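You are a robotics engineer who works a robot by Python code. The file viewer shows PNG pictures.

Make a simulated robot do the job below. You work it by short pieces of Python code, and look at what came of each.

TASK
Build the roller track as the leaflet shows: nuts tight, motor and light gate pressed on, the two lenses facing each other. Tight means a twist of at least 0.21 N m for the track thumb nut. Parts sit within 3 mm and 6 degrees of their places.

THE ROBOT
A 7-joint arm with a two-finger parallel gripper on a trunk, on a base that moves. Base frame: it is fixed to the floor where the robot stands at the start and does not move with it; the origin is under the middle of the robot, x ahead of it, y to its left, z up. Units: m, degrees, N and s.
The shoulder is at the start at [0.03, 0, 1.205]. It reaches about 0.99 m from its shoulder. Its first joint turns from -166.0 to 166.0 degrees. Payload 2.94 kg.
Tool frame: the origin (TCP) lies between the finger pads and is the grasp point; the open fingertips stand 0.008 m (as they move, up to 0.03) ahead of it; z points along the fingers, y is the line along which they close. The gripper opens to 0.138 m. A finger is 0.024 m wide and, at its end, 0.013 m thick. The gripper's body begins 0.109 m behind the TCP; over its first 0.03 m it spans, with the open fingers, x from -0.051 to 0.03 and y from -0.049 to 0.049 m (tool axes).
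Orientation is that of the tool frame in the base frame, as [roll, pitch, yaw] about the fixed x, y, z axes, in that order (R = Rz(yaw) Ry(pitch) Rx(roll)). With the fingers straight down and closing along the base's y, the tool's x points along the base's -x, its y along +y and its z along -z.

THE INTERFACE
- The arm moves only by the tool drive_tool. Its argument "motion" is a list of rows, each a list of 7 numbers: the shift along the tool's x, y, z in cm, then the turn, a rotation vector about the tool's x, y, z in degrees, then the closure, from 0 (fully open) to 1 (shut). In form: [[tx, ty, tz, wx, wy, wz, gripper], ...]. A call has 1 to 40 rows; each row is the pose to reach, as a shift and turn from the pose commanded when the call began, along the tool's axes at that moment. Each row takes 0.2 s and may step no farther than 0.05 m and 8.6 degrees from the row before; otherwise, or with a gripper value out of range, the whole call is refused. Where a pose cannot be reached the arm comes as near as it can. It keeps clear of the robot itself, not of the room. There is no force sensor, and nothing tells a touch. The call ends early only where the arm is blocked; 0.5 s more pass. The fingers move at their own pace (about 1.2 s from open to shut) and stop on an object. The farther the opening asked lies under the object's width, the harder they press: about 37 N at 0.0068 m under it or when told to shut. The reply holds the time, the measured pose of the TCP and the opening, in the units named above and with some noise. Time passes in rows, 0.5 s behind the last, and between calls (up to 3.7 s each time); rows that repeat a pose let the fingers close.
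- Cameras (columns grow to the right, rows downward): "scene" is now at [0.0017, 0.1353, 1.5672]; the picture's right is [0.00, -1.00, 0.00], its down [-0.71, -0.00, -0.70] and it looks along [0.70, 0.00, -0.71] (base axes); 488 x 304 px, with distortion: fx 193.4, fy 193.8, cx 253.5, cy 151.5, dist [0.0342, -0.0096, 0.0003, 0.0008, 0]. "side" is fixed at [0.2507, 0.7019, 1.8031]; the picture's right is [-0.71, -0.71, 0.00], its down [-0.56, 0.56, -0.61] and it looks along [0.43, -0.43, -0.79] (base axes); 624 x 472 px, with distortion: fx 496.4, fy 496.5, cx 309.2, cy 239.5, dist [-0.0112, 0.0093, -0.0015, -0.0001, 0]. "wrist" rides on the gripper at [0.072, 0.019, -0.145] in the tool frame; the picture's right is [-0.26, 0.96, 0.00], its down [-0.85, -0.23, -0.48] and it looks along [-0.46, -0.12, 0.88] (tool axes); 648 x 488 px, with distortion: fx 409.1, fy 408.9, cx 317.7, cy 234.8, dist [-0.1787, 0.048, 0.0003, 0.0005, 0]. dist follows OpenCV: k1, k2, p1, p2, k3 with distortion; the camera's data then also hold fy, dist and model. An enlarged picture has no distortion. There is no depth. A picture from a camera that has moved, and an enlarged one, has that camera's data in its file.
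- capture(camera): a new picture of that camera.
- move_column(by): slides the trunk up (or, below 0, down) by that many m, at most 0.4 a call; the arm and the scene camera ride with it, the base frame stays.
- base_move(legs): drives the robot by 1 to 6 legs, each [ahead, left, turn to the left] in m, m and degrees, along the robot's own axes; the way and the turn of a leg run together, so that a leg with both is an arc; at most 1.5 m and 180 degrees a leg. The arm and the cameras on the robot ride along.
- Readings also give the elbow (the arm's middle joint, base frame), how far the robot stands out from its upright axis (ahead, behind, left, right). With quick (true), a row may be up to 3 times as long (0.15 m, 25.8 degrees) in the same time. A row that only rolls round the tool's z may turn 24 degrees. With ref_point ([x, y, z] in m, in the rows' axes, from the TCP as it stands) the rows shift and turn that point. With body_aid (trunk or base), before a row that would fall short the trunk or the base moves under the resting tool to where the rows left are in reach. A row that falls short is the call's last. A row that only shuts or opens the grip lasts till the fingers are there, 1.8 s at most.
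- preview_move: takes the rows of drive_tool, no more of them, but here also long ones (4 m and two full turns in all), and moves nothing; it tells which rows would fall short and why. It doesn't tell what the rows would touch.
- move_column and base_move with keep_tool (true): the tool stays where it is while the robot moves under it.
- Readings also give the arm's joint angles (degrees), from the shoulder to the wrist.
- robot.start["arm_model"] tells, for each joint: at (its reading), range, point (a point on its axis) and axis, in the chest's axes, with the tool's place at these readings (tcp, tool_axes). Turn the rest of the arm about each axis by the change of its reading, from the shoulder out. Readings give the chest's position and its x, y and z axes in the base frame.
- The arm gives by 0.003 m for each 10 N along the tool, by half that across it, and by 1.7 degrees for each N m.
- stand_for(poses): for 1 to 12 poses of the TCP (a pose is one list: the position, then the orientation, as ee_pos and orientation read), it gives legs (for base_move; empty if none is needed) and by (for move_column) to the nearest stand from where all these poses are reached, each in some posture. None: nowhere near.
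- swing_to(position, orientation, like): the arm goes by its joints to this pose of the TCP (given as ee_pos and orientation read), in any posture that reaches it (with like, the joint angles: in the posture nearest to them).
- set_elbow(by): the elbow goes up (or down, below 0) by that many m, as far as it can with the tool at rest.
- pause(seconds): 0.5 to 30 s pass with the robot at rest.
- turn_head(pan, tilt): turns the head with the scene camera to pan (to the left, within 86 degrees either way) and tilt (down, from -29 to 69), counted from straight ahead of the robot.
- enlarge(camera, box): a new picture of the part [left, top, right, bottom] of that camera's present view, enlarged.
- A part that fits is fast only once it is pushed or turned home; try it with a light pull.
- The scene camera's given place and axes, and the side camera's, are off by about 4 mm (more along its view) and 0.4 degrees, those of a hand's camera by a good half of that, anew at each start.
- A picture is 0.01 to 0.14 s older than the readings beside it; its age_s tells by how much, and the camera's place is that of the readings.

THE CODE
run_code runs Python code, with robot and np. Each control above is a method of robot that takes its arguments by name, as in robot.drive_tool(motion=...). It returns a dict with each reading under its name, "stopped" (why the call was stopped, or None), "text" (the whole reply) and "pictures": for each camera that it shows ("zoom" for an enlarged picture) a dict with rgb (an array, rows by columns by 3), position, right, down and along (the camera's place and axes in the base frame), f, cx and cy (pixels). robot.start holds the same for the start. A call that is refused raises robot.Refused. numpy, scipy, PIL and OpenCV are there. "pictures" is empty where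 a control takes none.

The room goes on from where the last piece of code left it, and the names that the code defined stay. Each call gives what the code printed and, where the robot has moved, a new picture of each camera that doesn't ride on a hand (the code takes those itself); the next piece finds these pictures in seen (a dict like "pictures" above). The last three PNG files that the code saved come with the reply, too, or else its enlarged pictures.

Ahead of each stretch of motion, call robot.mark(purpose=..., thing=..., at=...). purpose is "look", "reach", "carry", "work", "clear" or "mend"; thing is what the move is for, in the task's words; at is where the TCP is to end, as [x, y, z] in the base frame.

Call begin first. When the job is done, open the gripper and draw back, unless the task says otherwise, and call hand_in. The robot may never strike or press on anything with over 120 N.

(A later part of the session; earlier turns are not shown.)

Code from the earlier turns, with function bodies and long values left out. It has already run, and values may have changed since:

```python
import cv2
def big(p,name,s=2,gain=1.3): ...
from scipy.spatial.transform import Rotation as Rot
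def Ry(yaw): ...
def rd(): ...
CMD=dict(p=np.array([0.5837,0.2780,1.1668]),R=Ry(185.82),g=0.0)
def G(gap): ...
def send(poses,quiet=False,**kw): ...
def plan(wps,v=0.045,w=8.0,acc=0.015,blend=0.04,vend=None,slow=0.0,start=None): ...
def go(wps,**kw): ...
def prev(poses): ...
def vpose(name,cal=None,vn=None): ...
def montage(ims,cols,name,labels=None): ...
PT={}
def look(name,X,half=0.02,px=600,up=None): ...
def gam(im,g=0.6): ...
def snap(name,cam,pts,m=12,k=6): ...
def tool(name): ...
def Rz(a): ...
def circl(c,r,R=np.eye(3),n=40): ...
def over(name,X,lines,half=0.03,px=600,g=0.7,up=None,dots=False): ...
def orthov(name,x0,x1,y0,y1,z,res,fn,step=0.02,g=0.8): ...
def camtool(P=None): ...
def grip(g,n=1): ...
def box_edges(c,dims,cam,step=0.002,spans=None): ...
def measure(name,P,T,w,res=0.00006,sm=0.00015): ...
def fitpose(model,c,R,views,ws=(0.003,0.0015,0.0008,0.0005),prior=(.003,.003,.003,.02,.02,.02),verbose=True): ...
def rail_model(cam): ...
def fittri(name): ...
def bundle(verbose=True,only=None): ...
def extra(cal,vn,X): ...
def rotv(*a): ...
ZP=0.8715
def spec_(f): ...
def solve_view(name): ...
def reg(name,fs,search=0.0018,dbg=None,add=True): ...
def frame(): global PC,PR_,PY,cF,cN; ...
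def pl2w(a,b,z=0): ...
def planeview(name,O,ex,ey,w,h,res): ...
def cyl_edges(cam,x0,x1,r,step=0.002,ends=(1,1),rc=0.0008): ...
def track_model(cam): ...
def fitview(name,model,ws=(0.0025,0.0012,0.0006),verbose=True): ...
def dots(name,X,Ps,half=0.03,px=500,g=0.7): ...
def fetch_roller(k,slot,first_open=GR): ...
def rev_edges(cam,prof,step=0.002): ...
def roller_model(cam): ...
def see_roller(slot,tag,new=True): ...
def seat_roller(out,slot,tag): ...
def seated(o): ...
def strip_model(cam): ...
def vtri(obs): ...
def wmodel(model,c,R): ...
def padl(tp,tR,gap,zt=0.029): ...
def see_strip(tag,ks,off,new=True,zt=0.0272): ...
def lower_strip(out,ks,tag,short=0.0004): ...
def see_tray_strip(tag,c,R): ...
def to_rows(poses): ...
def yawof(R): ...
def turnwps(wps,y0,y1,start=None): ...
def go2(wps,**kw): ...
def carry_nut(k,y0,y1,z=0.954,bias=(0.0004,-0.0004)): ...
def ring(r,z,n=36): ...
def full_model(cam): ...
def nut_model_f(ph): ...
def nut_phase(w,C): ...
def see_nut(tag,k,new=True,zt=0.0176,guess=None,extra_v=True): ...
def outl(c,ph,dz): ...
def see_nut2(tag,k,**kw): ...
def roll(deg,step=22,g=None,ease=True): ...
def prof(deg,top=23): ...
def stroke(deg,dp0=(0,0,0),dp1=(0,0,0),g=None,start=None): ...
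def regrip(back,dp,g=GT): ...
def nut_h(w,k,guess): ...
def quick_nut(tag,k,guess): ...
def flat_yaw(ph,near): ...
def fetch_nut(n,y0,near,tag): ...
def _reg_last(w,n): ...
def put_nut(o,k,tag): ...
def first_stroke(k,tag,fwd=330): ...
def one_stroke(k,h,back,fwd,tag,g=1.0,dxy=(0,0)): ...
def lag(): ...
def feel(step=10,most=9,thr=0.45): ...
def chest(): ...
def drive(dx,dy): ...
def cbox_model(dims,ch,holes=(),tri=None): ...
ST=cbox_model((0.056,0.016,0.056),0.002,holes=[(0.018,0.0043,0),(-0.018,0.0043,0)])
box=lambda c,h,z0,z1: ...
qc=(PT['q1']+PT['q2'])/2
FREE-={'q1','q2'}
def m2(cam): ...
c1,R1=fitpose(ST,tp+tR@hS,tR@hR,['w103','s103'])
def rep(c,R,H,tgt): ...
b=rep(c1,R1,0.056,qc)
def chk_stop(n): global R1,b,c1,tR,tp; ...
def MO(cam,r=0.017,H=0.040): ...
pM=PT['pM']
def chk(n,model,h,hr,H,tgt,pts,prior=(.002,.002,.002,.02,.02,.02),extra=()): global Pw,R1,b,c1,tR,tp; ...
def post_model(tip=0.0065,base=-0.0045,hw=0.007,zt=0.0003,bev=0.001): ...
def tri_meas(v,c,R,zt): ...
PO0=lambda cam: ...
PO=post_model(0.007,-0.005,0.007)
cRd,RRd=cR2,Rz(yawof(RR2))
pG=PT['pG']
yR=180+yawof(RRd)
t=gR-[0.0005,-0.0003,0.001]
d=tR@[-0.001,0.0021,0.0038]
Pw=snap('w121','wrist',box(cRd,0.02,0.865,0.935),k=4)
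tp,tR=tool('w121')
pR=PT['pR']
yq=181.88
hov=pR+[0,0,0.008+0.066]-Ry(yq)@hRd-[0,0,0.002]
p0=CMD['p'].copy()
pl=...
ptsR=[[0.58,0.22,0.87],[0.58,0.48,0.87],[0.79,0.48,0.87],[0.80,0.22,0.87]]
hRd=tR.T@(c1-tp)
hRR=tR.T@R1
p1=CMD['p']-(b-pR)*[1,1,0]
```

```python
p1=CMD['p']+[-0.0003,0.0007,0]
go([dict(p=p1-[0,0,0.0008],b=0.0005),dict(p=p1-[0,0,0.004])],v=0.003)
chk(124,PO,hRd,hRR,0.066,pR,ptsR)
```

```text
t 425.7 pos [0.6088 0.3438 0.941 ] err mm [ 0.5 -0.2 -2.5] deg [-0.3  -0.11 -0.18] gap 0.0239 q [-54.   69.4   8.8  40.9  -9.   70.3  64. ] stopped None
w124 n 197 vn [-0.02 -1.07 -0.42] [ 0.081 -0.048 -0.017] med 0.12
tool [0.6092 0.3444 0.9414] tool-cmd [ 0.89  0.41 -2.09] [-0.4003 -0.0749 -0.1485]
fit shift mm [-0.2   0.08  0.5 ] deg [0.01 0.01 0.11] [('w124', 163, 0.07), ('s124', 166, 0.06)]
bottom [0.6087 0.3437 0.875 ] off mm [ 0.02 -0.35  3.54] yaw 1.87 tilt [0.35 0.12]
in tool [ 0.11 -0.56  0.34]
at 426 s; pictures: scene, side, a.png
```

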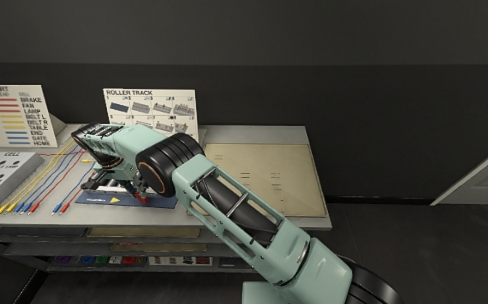

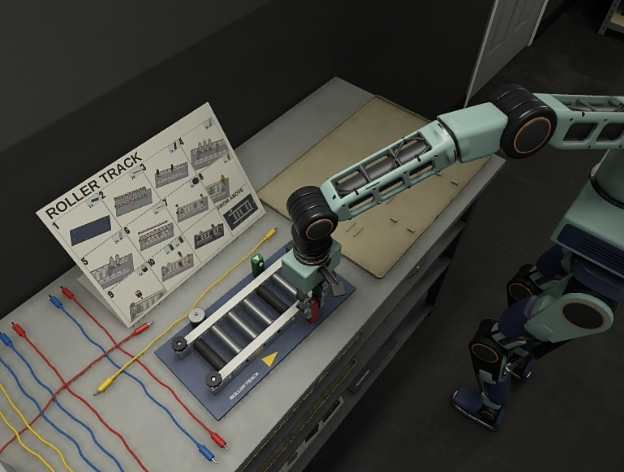

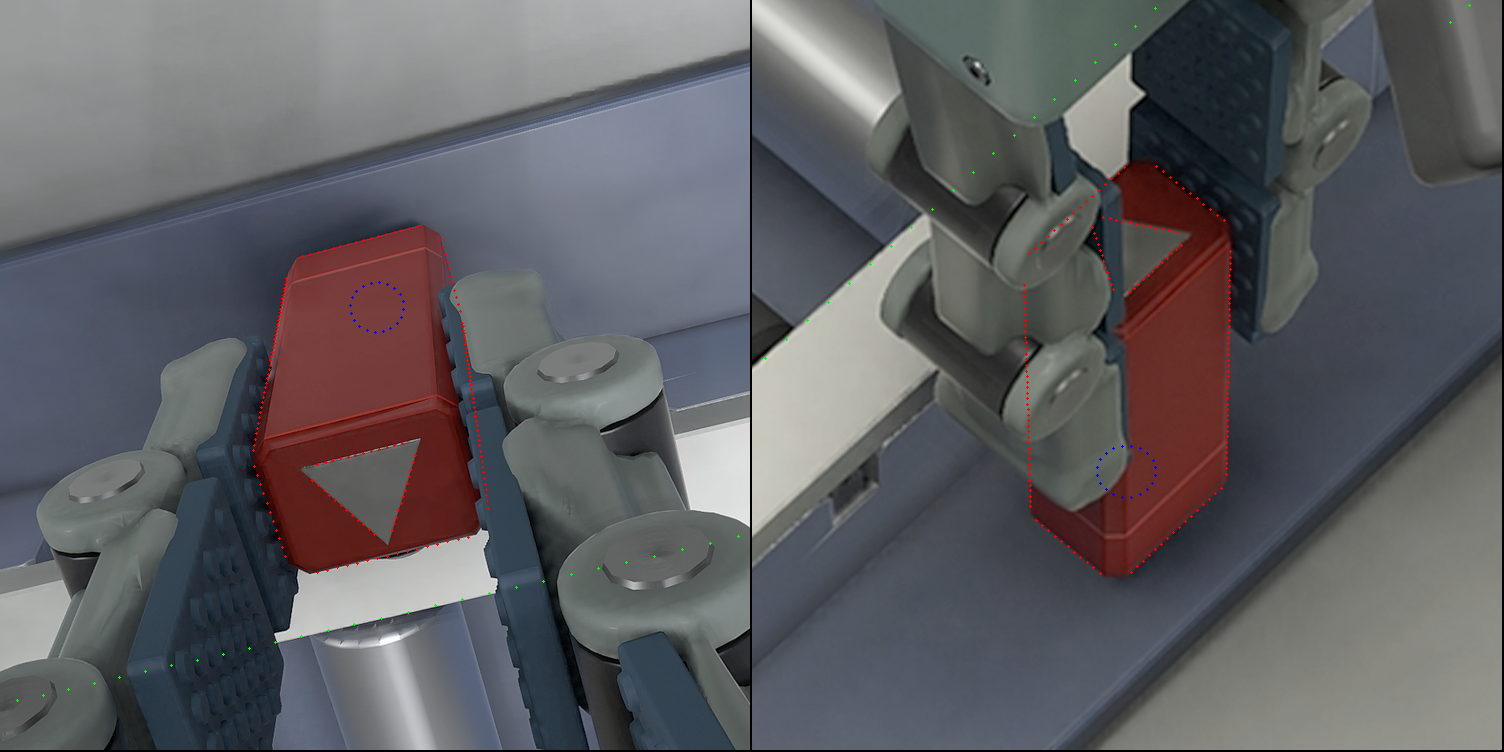

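```python
base_off=tp[2]-CMD['p'][2]
p1=CMD['p'].copy(); zR0=p1[2]-(b[2]-ZP)
robot.mark(purpose='work',thing='red light gate post',at=[float(p1[0]),float(p1[1]),float(zR0)])
pl=plan([dict(p=[p1[0],p1[1],zR0-0.0105])],v=0.003); send(pl+[pl[-1]])
chk(125,PO,hRd,hRR,0.066,pR,ptsR,prior=(.002,.002,.002,.01,.01,.02))
```

```text
t 427.1 pos [0.6079 0.3443 0.9361] err mm [-0.4  0.3  6.7] deg [-0.09 -0.3  -0.18] gap 0.0239 q [-54.2  70.    8.7  40.4  -9.   70.   64. ] stopped None
w125 n 199 vn [ 1.19 -0.04  0.45] [ 0.037  0.03  -0.   ] med 0.12
tool [0.6086 0.3446 0.9378] tool-cmd [0.35 0.59 8.37] [-0.2102 -0.2665 -0.1328]
fit shift mm [-0.36  0.16  0.52] deg [-0.13 -0.33  0.21] [('w125', 161, 0.04), ('s125', 166, 0.08)]
bottom [0.6086 0.3441 0.8715] off mm [-0.08 -0.02 -0.03] yaw 1.98 tilt [-0.18  0.06]
in tool [ 0.27 -0.48  0.32]
at 427 s; pictures: scene, side, a.png
```

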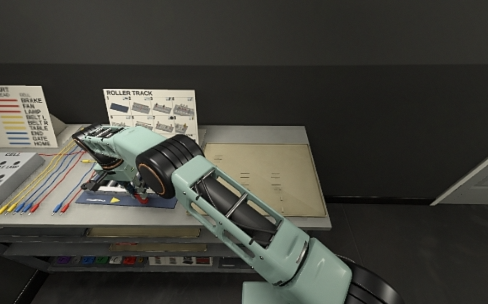

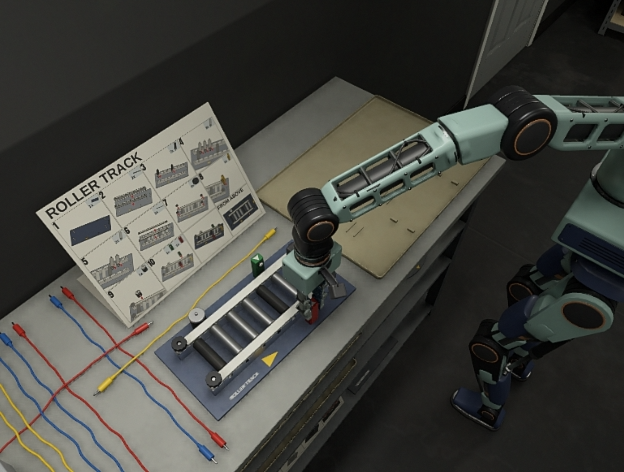

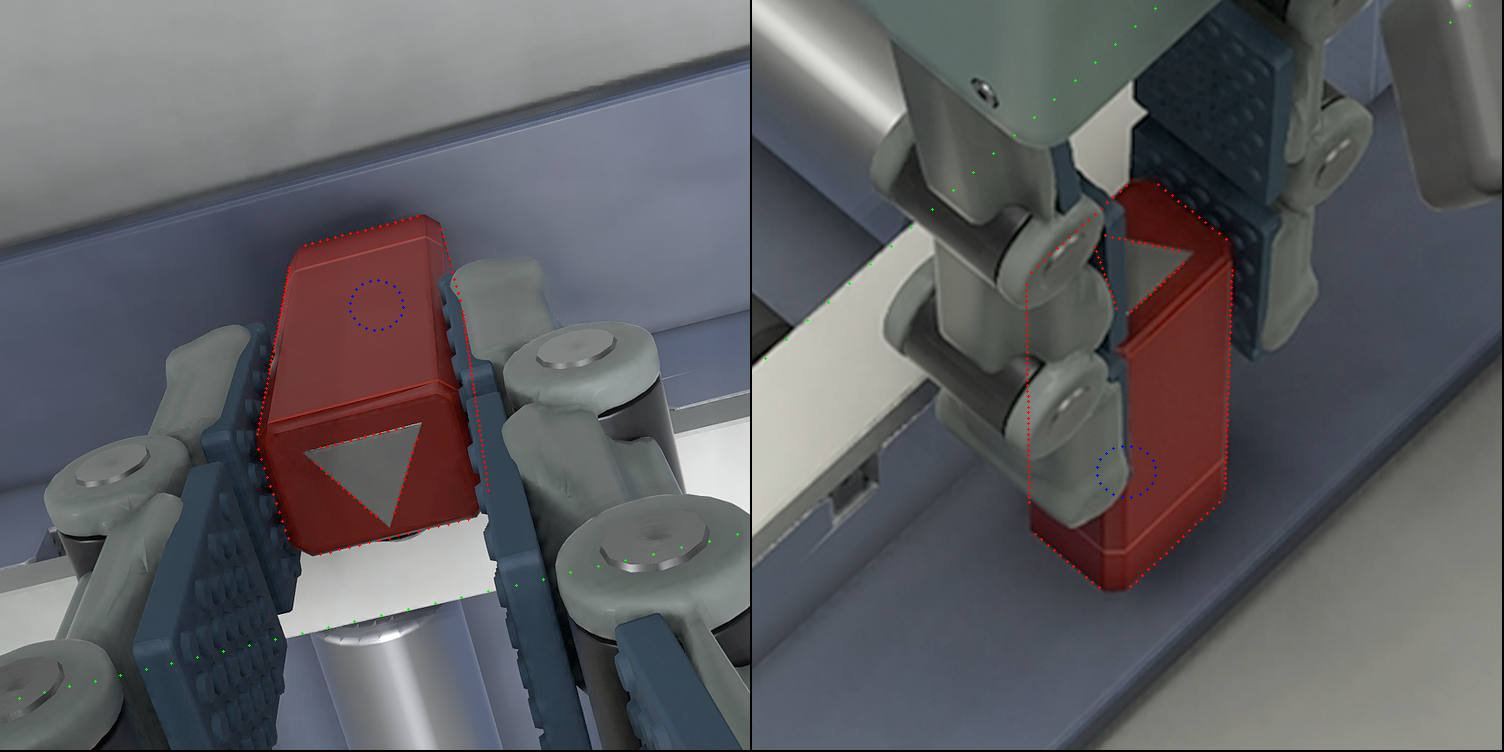

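```python
zs=tp[2]; pp=CMD['p'].copy()
pl=plan([dict(p=[pp[0],pp[1],zs-base_off+0.002])],v=0.004); send(pl+[pl[-1]])
chk(126,PO,hRd,hRR,0.066,pR,ptsR,prior=(.002,.002,.002,.01,.01,.02)); print('rise mm',(tp[2]-zs)*1e3)
```

```text
t 428.3 pos [0.6079 0.3444 0.9361] err mm [-0.4  0.4 -5.8] deg [-0.19 -0.21 -0.18] gap 0.0239 q [-54.2  69.4   8.7  41.5  -9.   69.7  64.1] stopped None
w126 n 195 vn [1.25 0.08 0.48] [ 0.057  0.026 -0.013] med 0.12
tool [0.6087 0.3447 0.9378] tool-cmd [ 0.43  0.72 -4.11] [-0.3    -0.2069 -0.1147]
fit shift mm [-0.36  0.14  0.54] deg [-0.12 -0.32  0.08] [('w126', 163, 0.05), ('s126', 163, 0.08)]
bottom [0.6086 0.3441 0.8715] off mm [-0.07 -0.01 -0.03] yaw 1.88 tilt [-0.12  0.15]
in tool [ 0.27 -0.5   0.3 ]
rise mm -0.023407311735113012
at 428 s; pictures: scene, side, a.png
```

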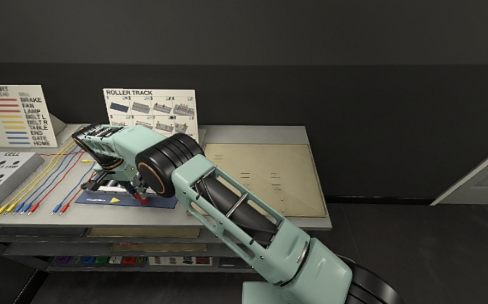

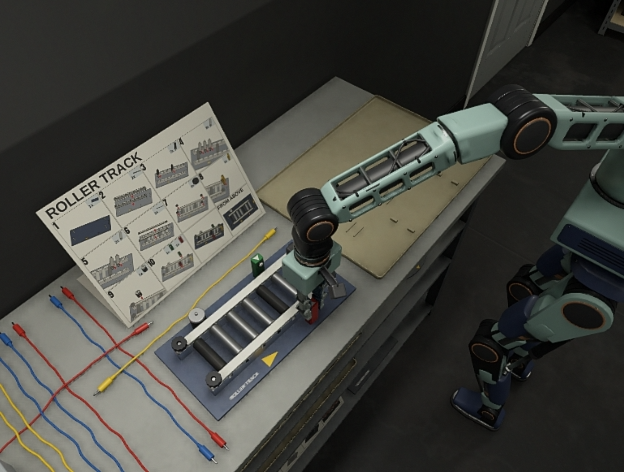

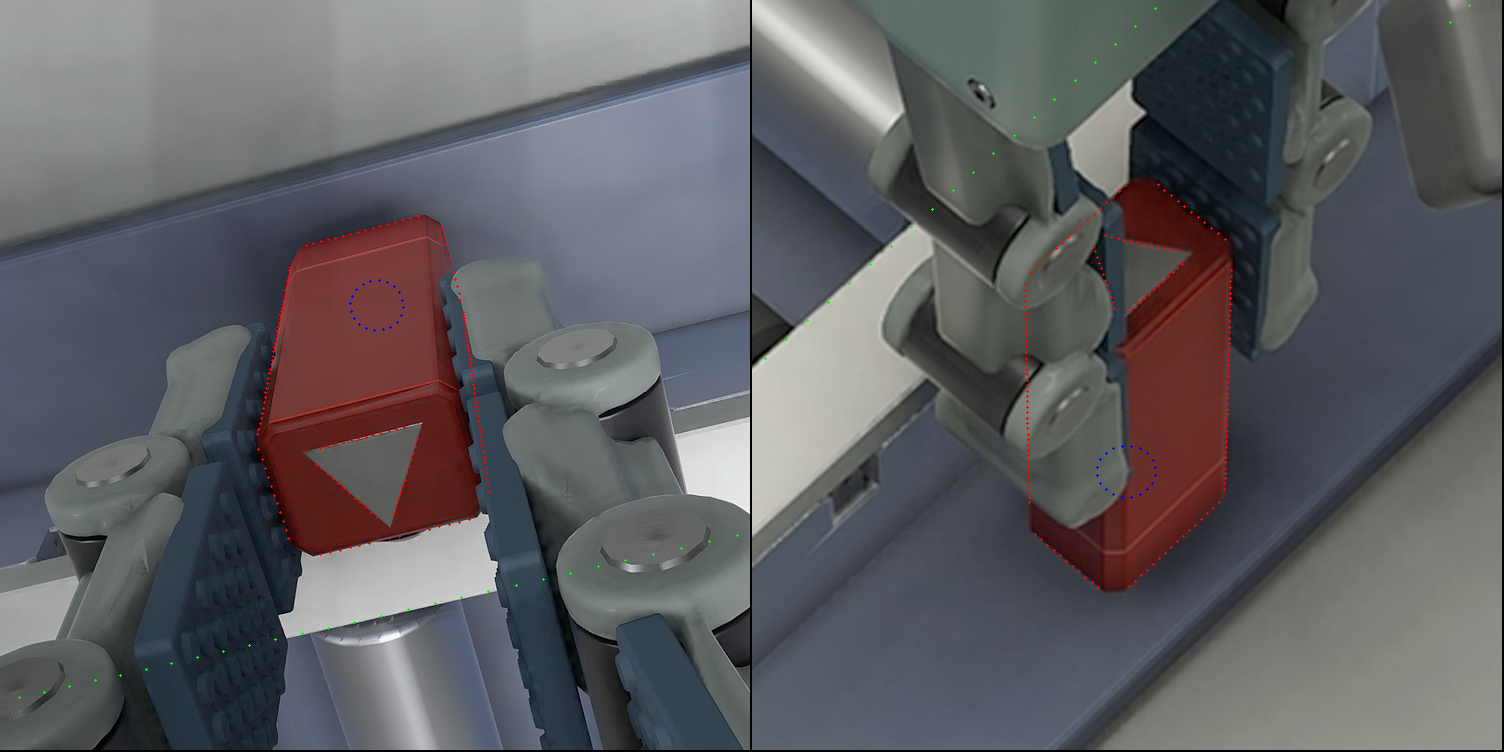

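```python
p0=CMD['p'].copy(); end=[0.60,0.10,1.10]
robot.mark(purpose='clear',thing='red light gate post',at=end)
send([(p0-[0,0,0.002],CMD['R'].copy(),CMD['g'])]+[(p0-[0,0,0.002],CMD['R'].copy(),G(0.044))]*4)
p0=CMD['p'].copy()
pl=plan([dict(p=[p0[0],p0[1]-0.001,1.03],b=0.035),dict(p=end,g=0.0)],v=0.04); prev(pl); send(pl)
allp=box([0.69,0.42],0.0,0.87,0.94)+[[0.58,0.21,0.87],[0.58,0.63,0.87],[0.80,0.63,0.92],[0.80,0.21,0.94]]
snap('sEnd','side',allp,k=6); snap('sceneEnd','scene',allp,k=6)
im=gam(look('sEnd',[0.69,0.42,0.89],0.235,1500)[0],0.75); montage([im],1,'a.png')
im=gam(look('sceneEnd',[0.69,0.42,0.89],0.2,1000)[0],0.85); montage([im],1,'b.png')
```

```text
t 429.6 pos [0.6091 0.3421 0.937 ] err mm [ 0.8 -1.9 -2.9] deg [-0.19 -0.21 -0.18] gap 0.0437 q [-54.   69.4   8.7  41.6  -9.   69.5  63.9] stopped None
every row is in reach
t 432.8 pos [0.5987 0.0997 1.0983] err mm [-1.3 -0.3 -1.7] deg [-0.4  -0.12  0.02] gap 0.1377 q [-35.9  21.8  11.1 100.2  -5.3  58.7  52.6] stopped None
at 433 s; pictures: scene, side, a.png, b.png
```

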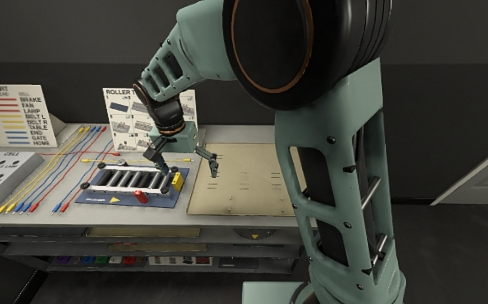

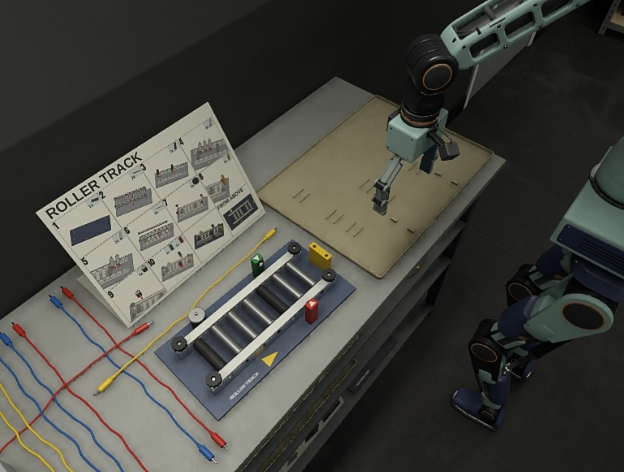

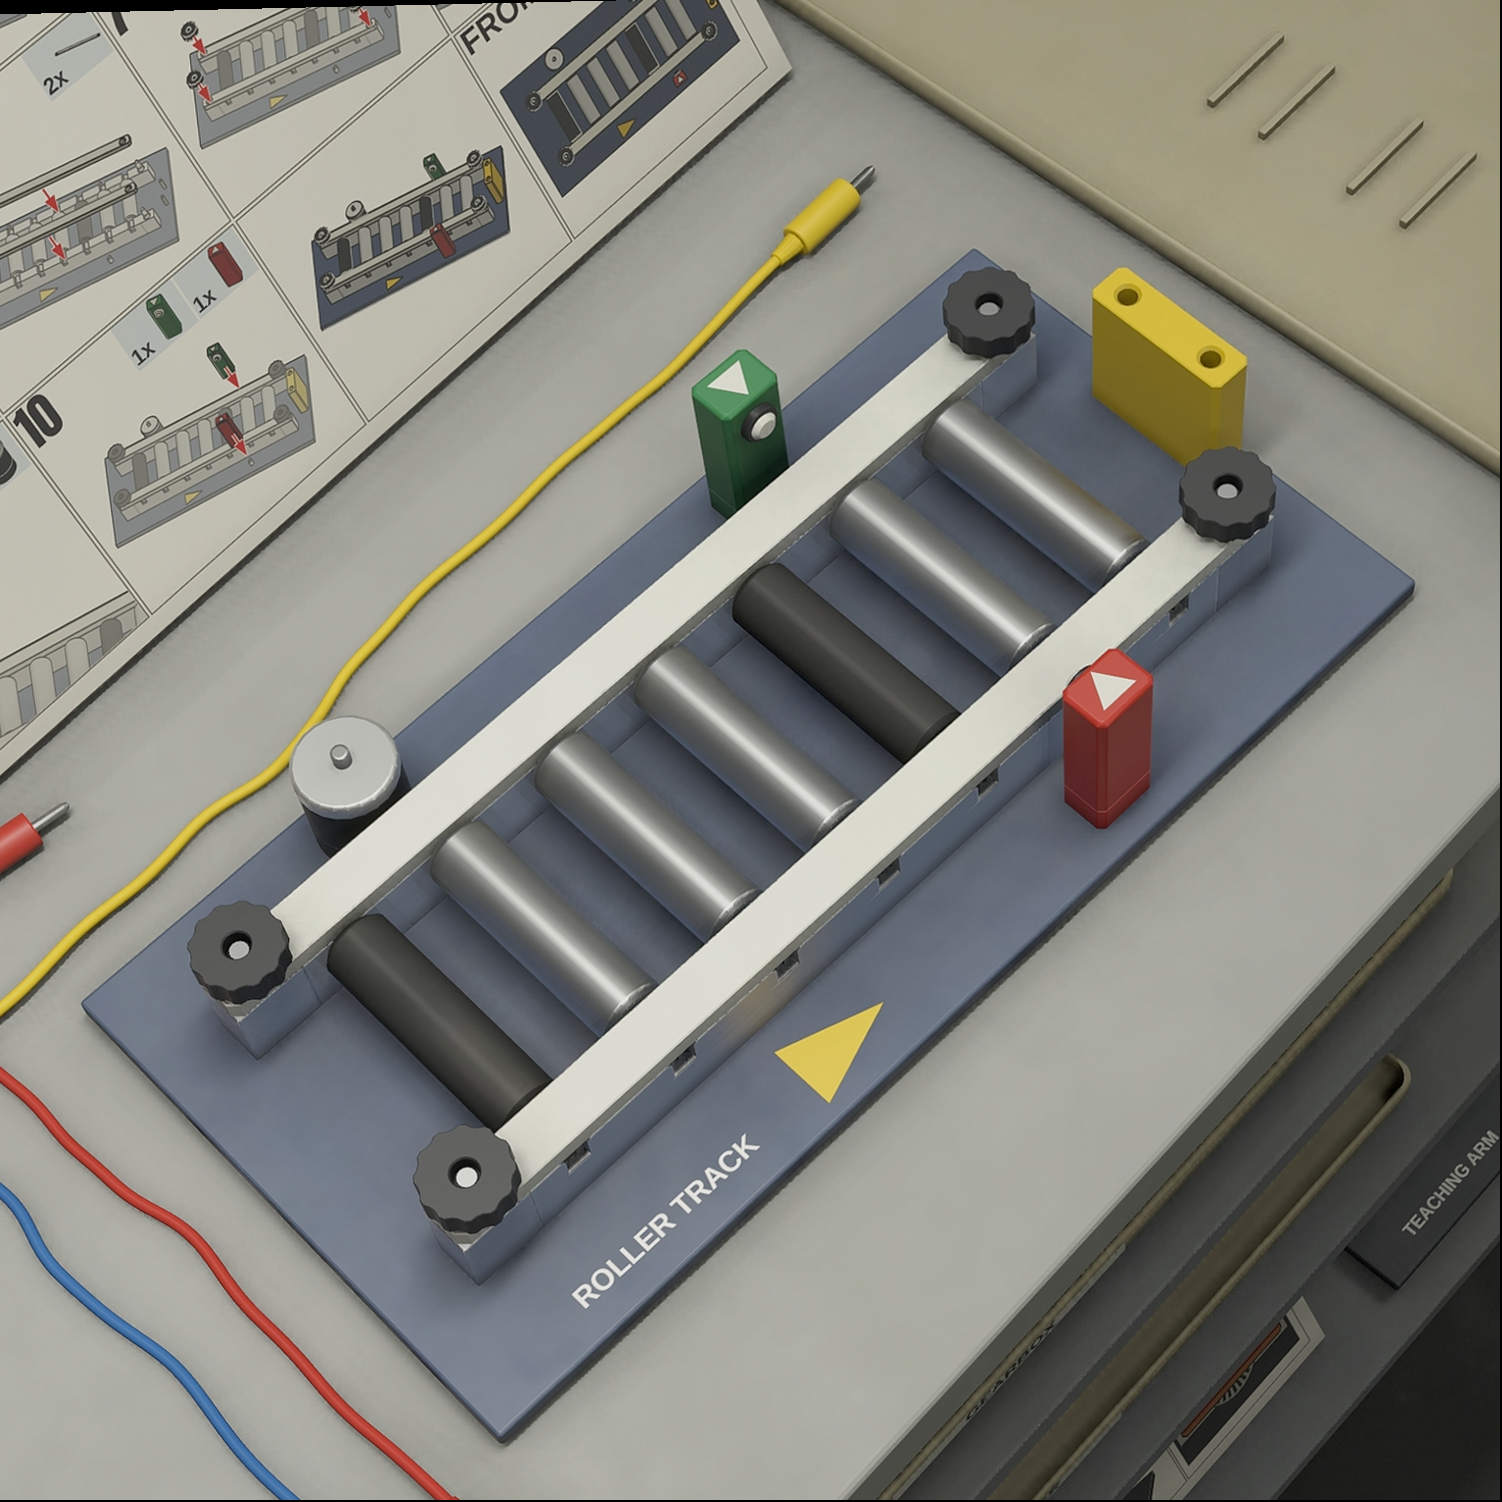

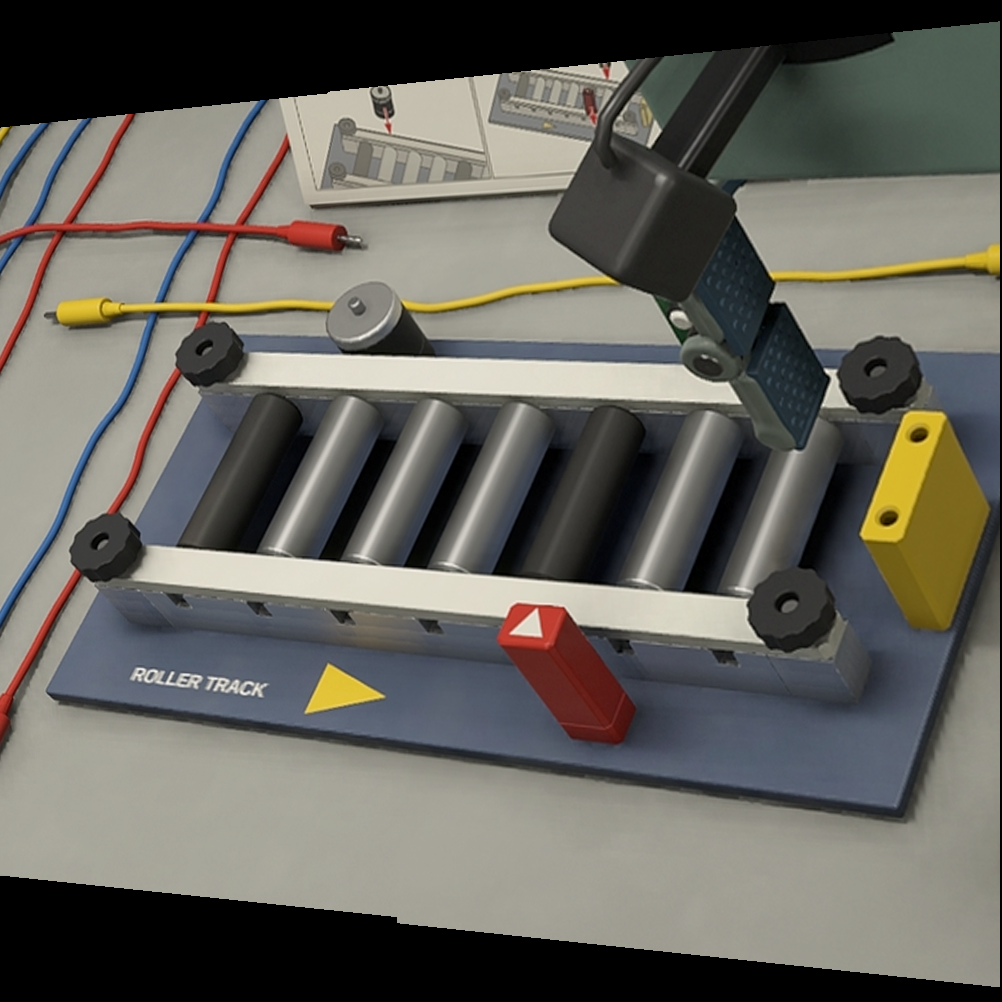

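```python
for nm,model,H,tgt,yw in [('stop',ST,0.056,qc,1.88),('motor',MO,0.040,pM,0),('green',PO,0.066,pG,181.88),('red',PO,0.066,pR,1.88)]:
    print(nm); c,R=fitpose(model,np.r_[tgt[:2],ZP+H],Rz(yw),['sEnd'],ws=(0.002,0.001,0.0006),prior=(.002,.002,.0007,.01,.01,.05 if nm!='motor' else 1e-4)); rep(c,R,H,np.r_[tgt[:2],ZP])
print('line red->green',np.degrees(np.arctan2(*(pG-pR)[[1,0]])))
a=robot.start['pictures']['side']['rgb']; e=robot.capture(camera='side')['pictures']['side']['rgb']
df=np.clip(np.abs(cv2.GaussianBlur(a,(3,3),0).astype(int)-cv2.GaussianBlur(e,(3,3),0).astype(int))*3,0,255).astype(np.uint8)
montage([gam(a,.8),gam(e,.8),df],3,'a.png')
ims=[gam(look(v,PT[k]-[0,0,.008],0.026,420)[0],0.6) for v in('sEnd','sceneEnd') for k in('sFL','sNL','sFR','sNR')]
montage(ims,4,'b.png')
z=robot.enlarge(camera='side',box=[30,95,275,335])['pictures']['zoom']; big(z,'c.png',2)
```

```text
stop
fit shift mm [ 0.52 -0.58 -0.6 ] deg [-0.18  0.32 -0.58] [('sEnd', 203, 0.06)]
bottom [0.6935 0.2321 0.8709] off mm [ 0.24 -0.74 -0.6 ] yaw 1.3 tilt [0.31 0.19]
motor
fit shift mm [-1.01  0.32 -0.28] deg [-0.39 -0.43  0.  ] [('sEnd', 80, 0.06)]
bottom [0.7654 0.5194 0.8712] off mm [-0.71  0.04 -0.28] yaw 0.0 tilt [-0.43  0.39]
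green
fit shift mm [-0.15  0.23 -0.64] deg [0.15 0.38 0.38] [('sEnd', 147, 0.06)]
bottom [0.7712 0.349  0.8709] off mm [ 0.6  -0.39 -0.64] yaw -177.74 tilt [-0.38  0.14]
red
fit shift mm [ 0.16 -0.15 -0.61] deg [-0.09 -0.14  0.65] [('sEnd', 172, 0.07)]
bottom [0.609  0.3438 0.8709] off mm [ 0.33 -0.25 -0.61] yaw 2.53 tilt [-0.14  0.09]
line red->green 1.875042004541143
at 433 s; pictures: a.png, b.png, c.png
```

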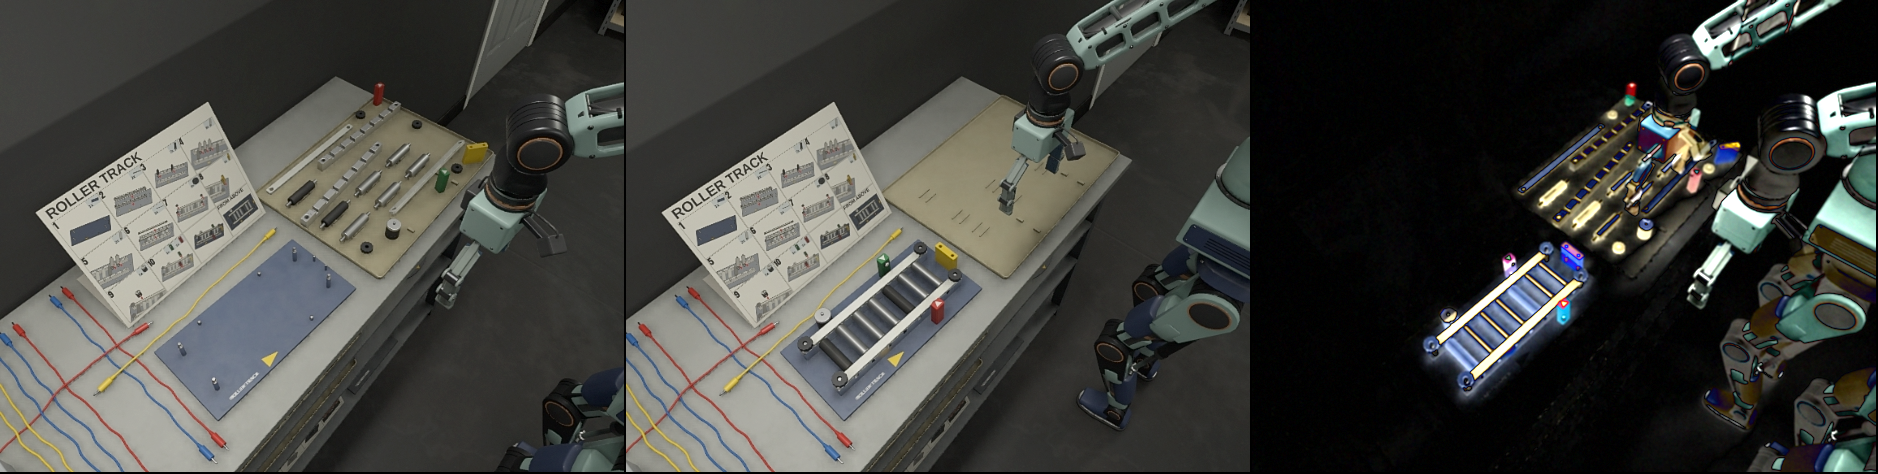

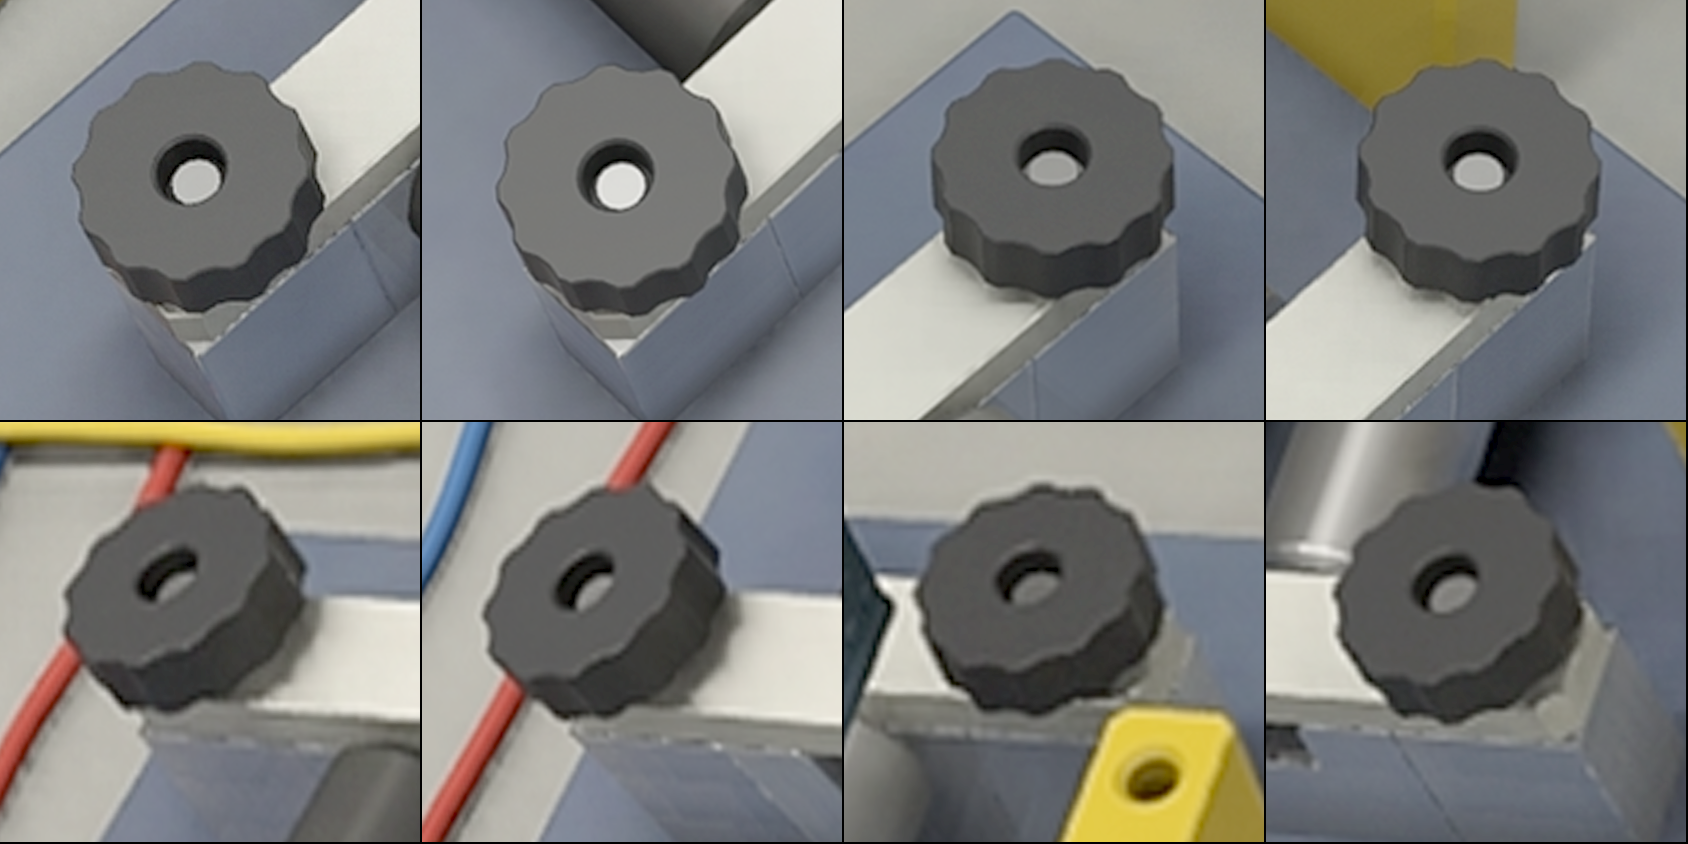

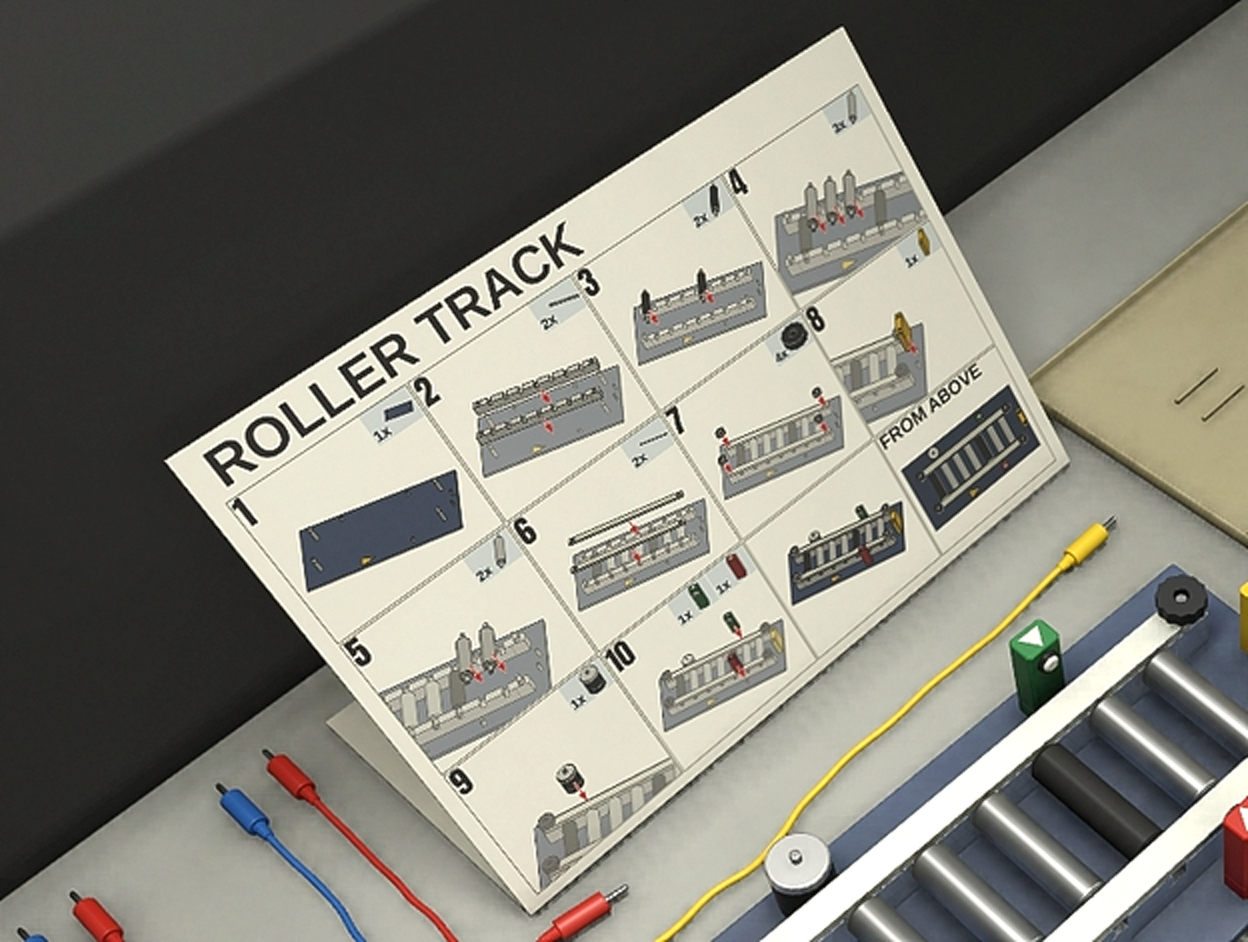

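Request:
hand_in()

```text
Handed in.
```

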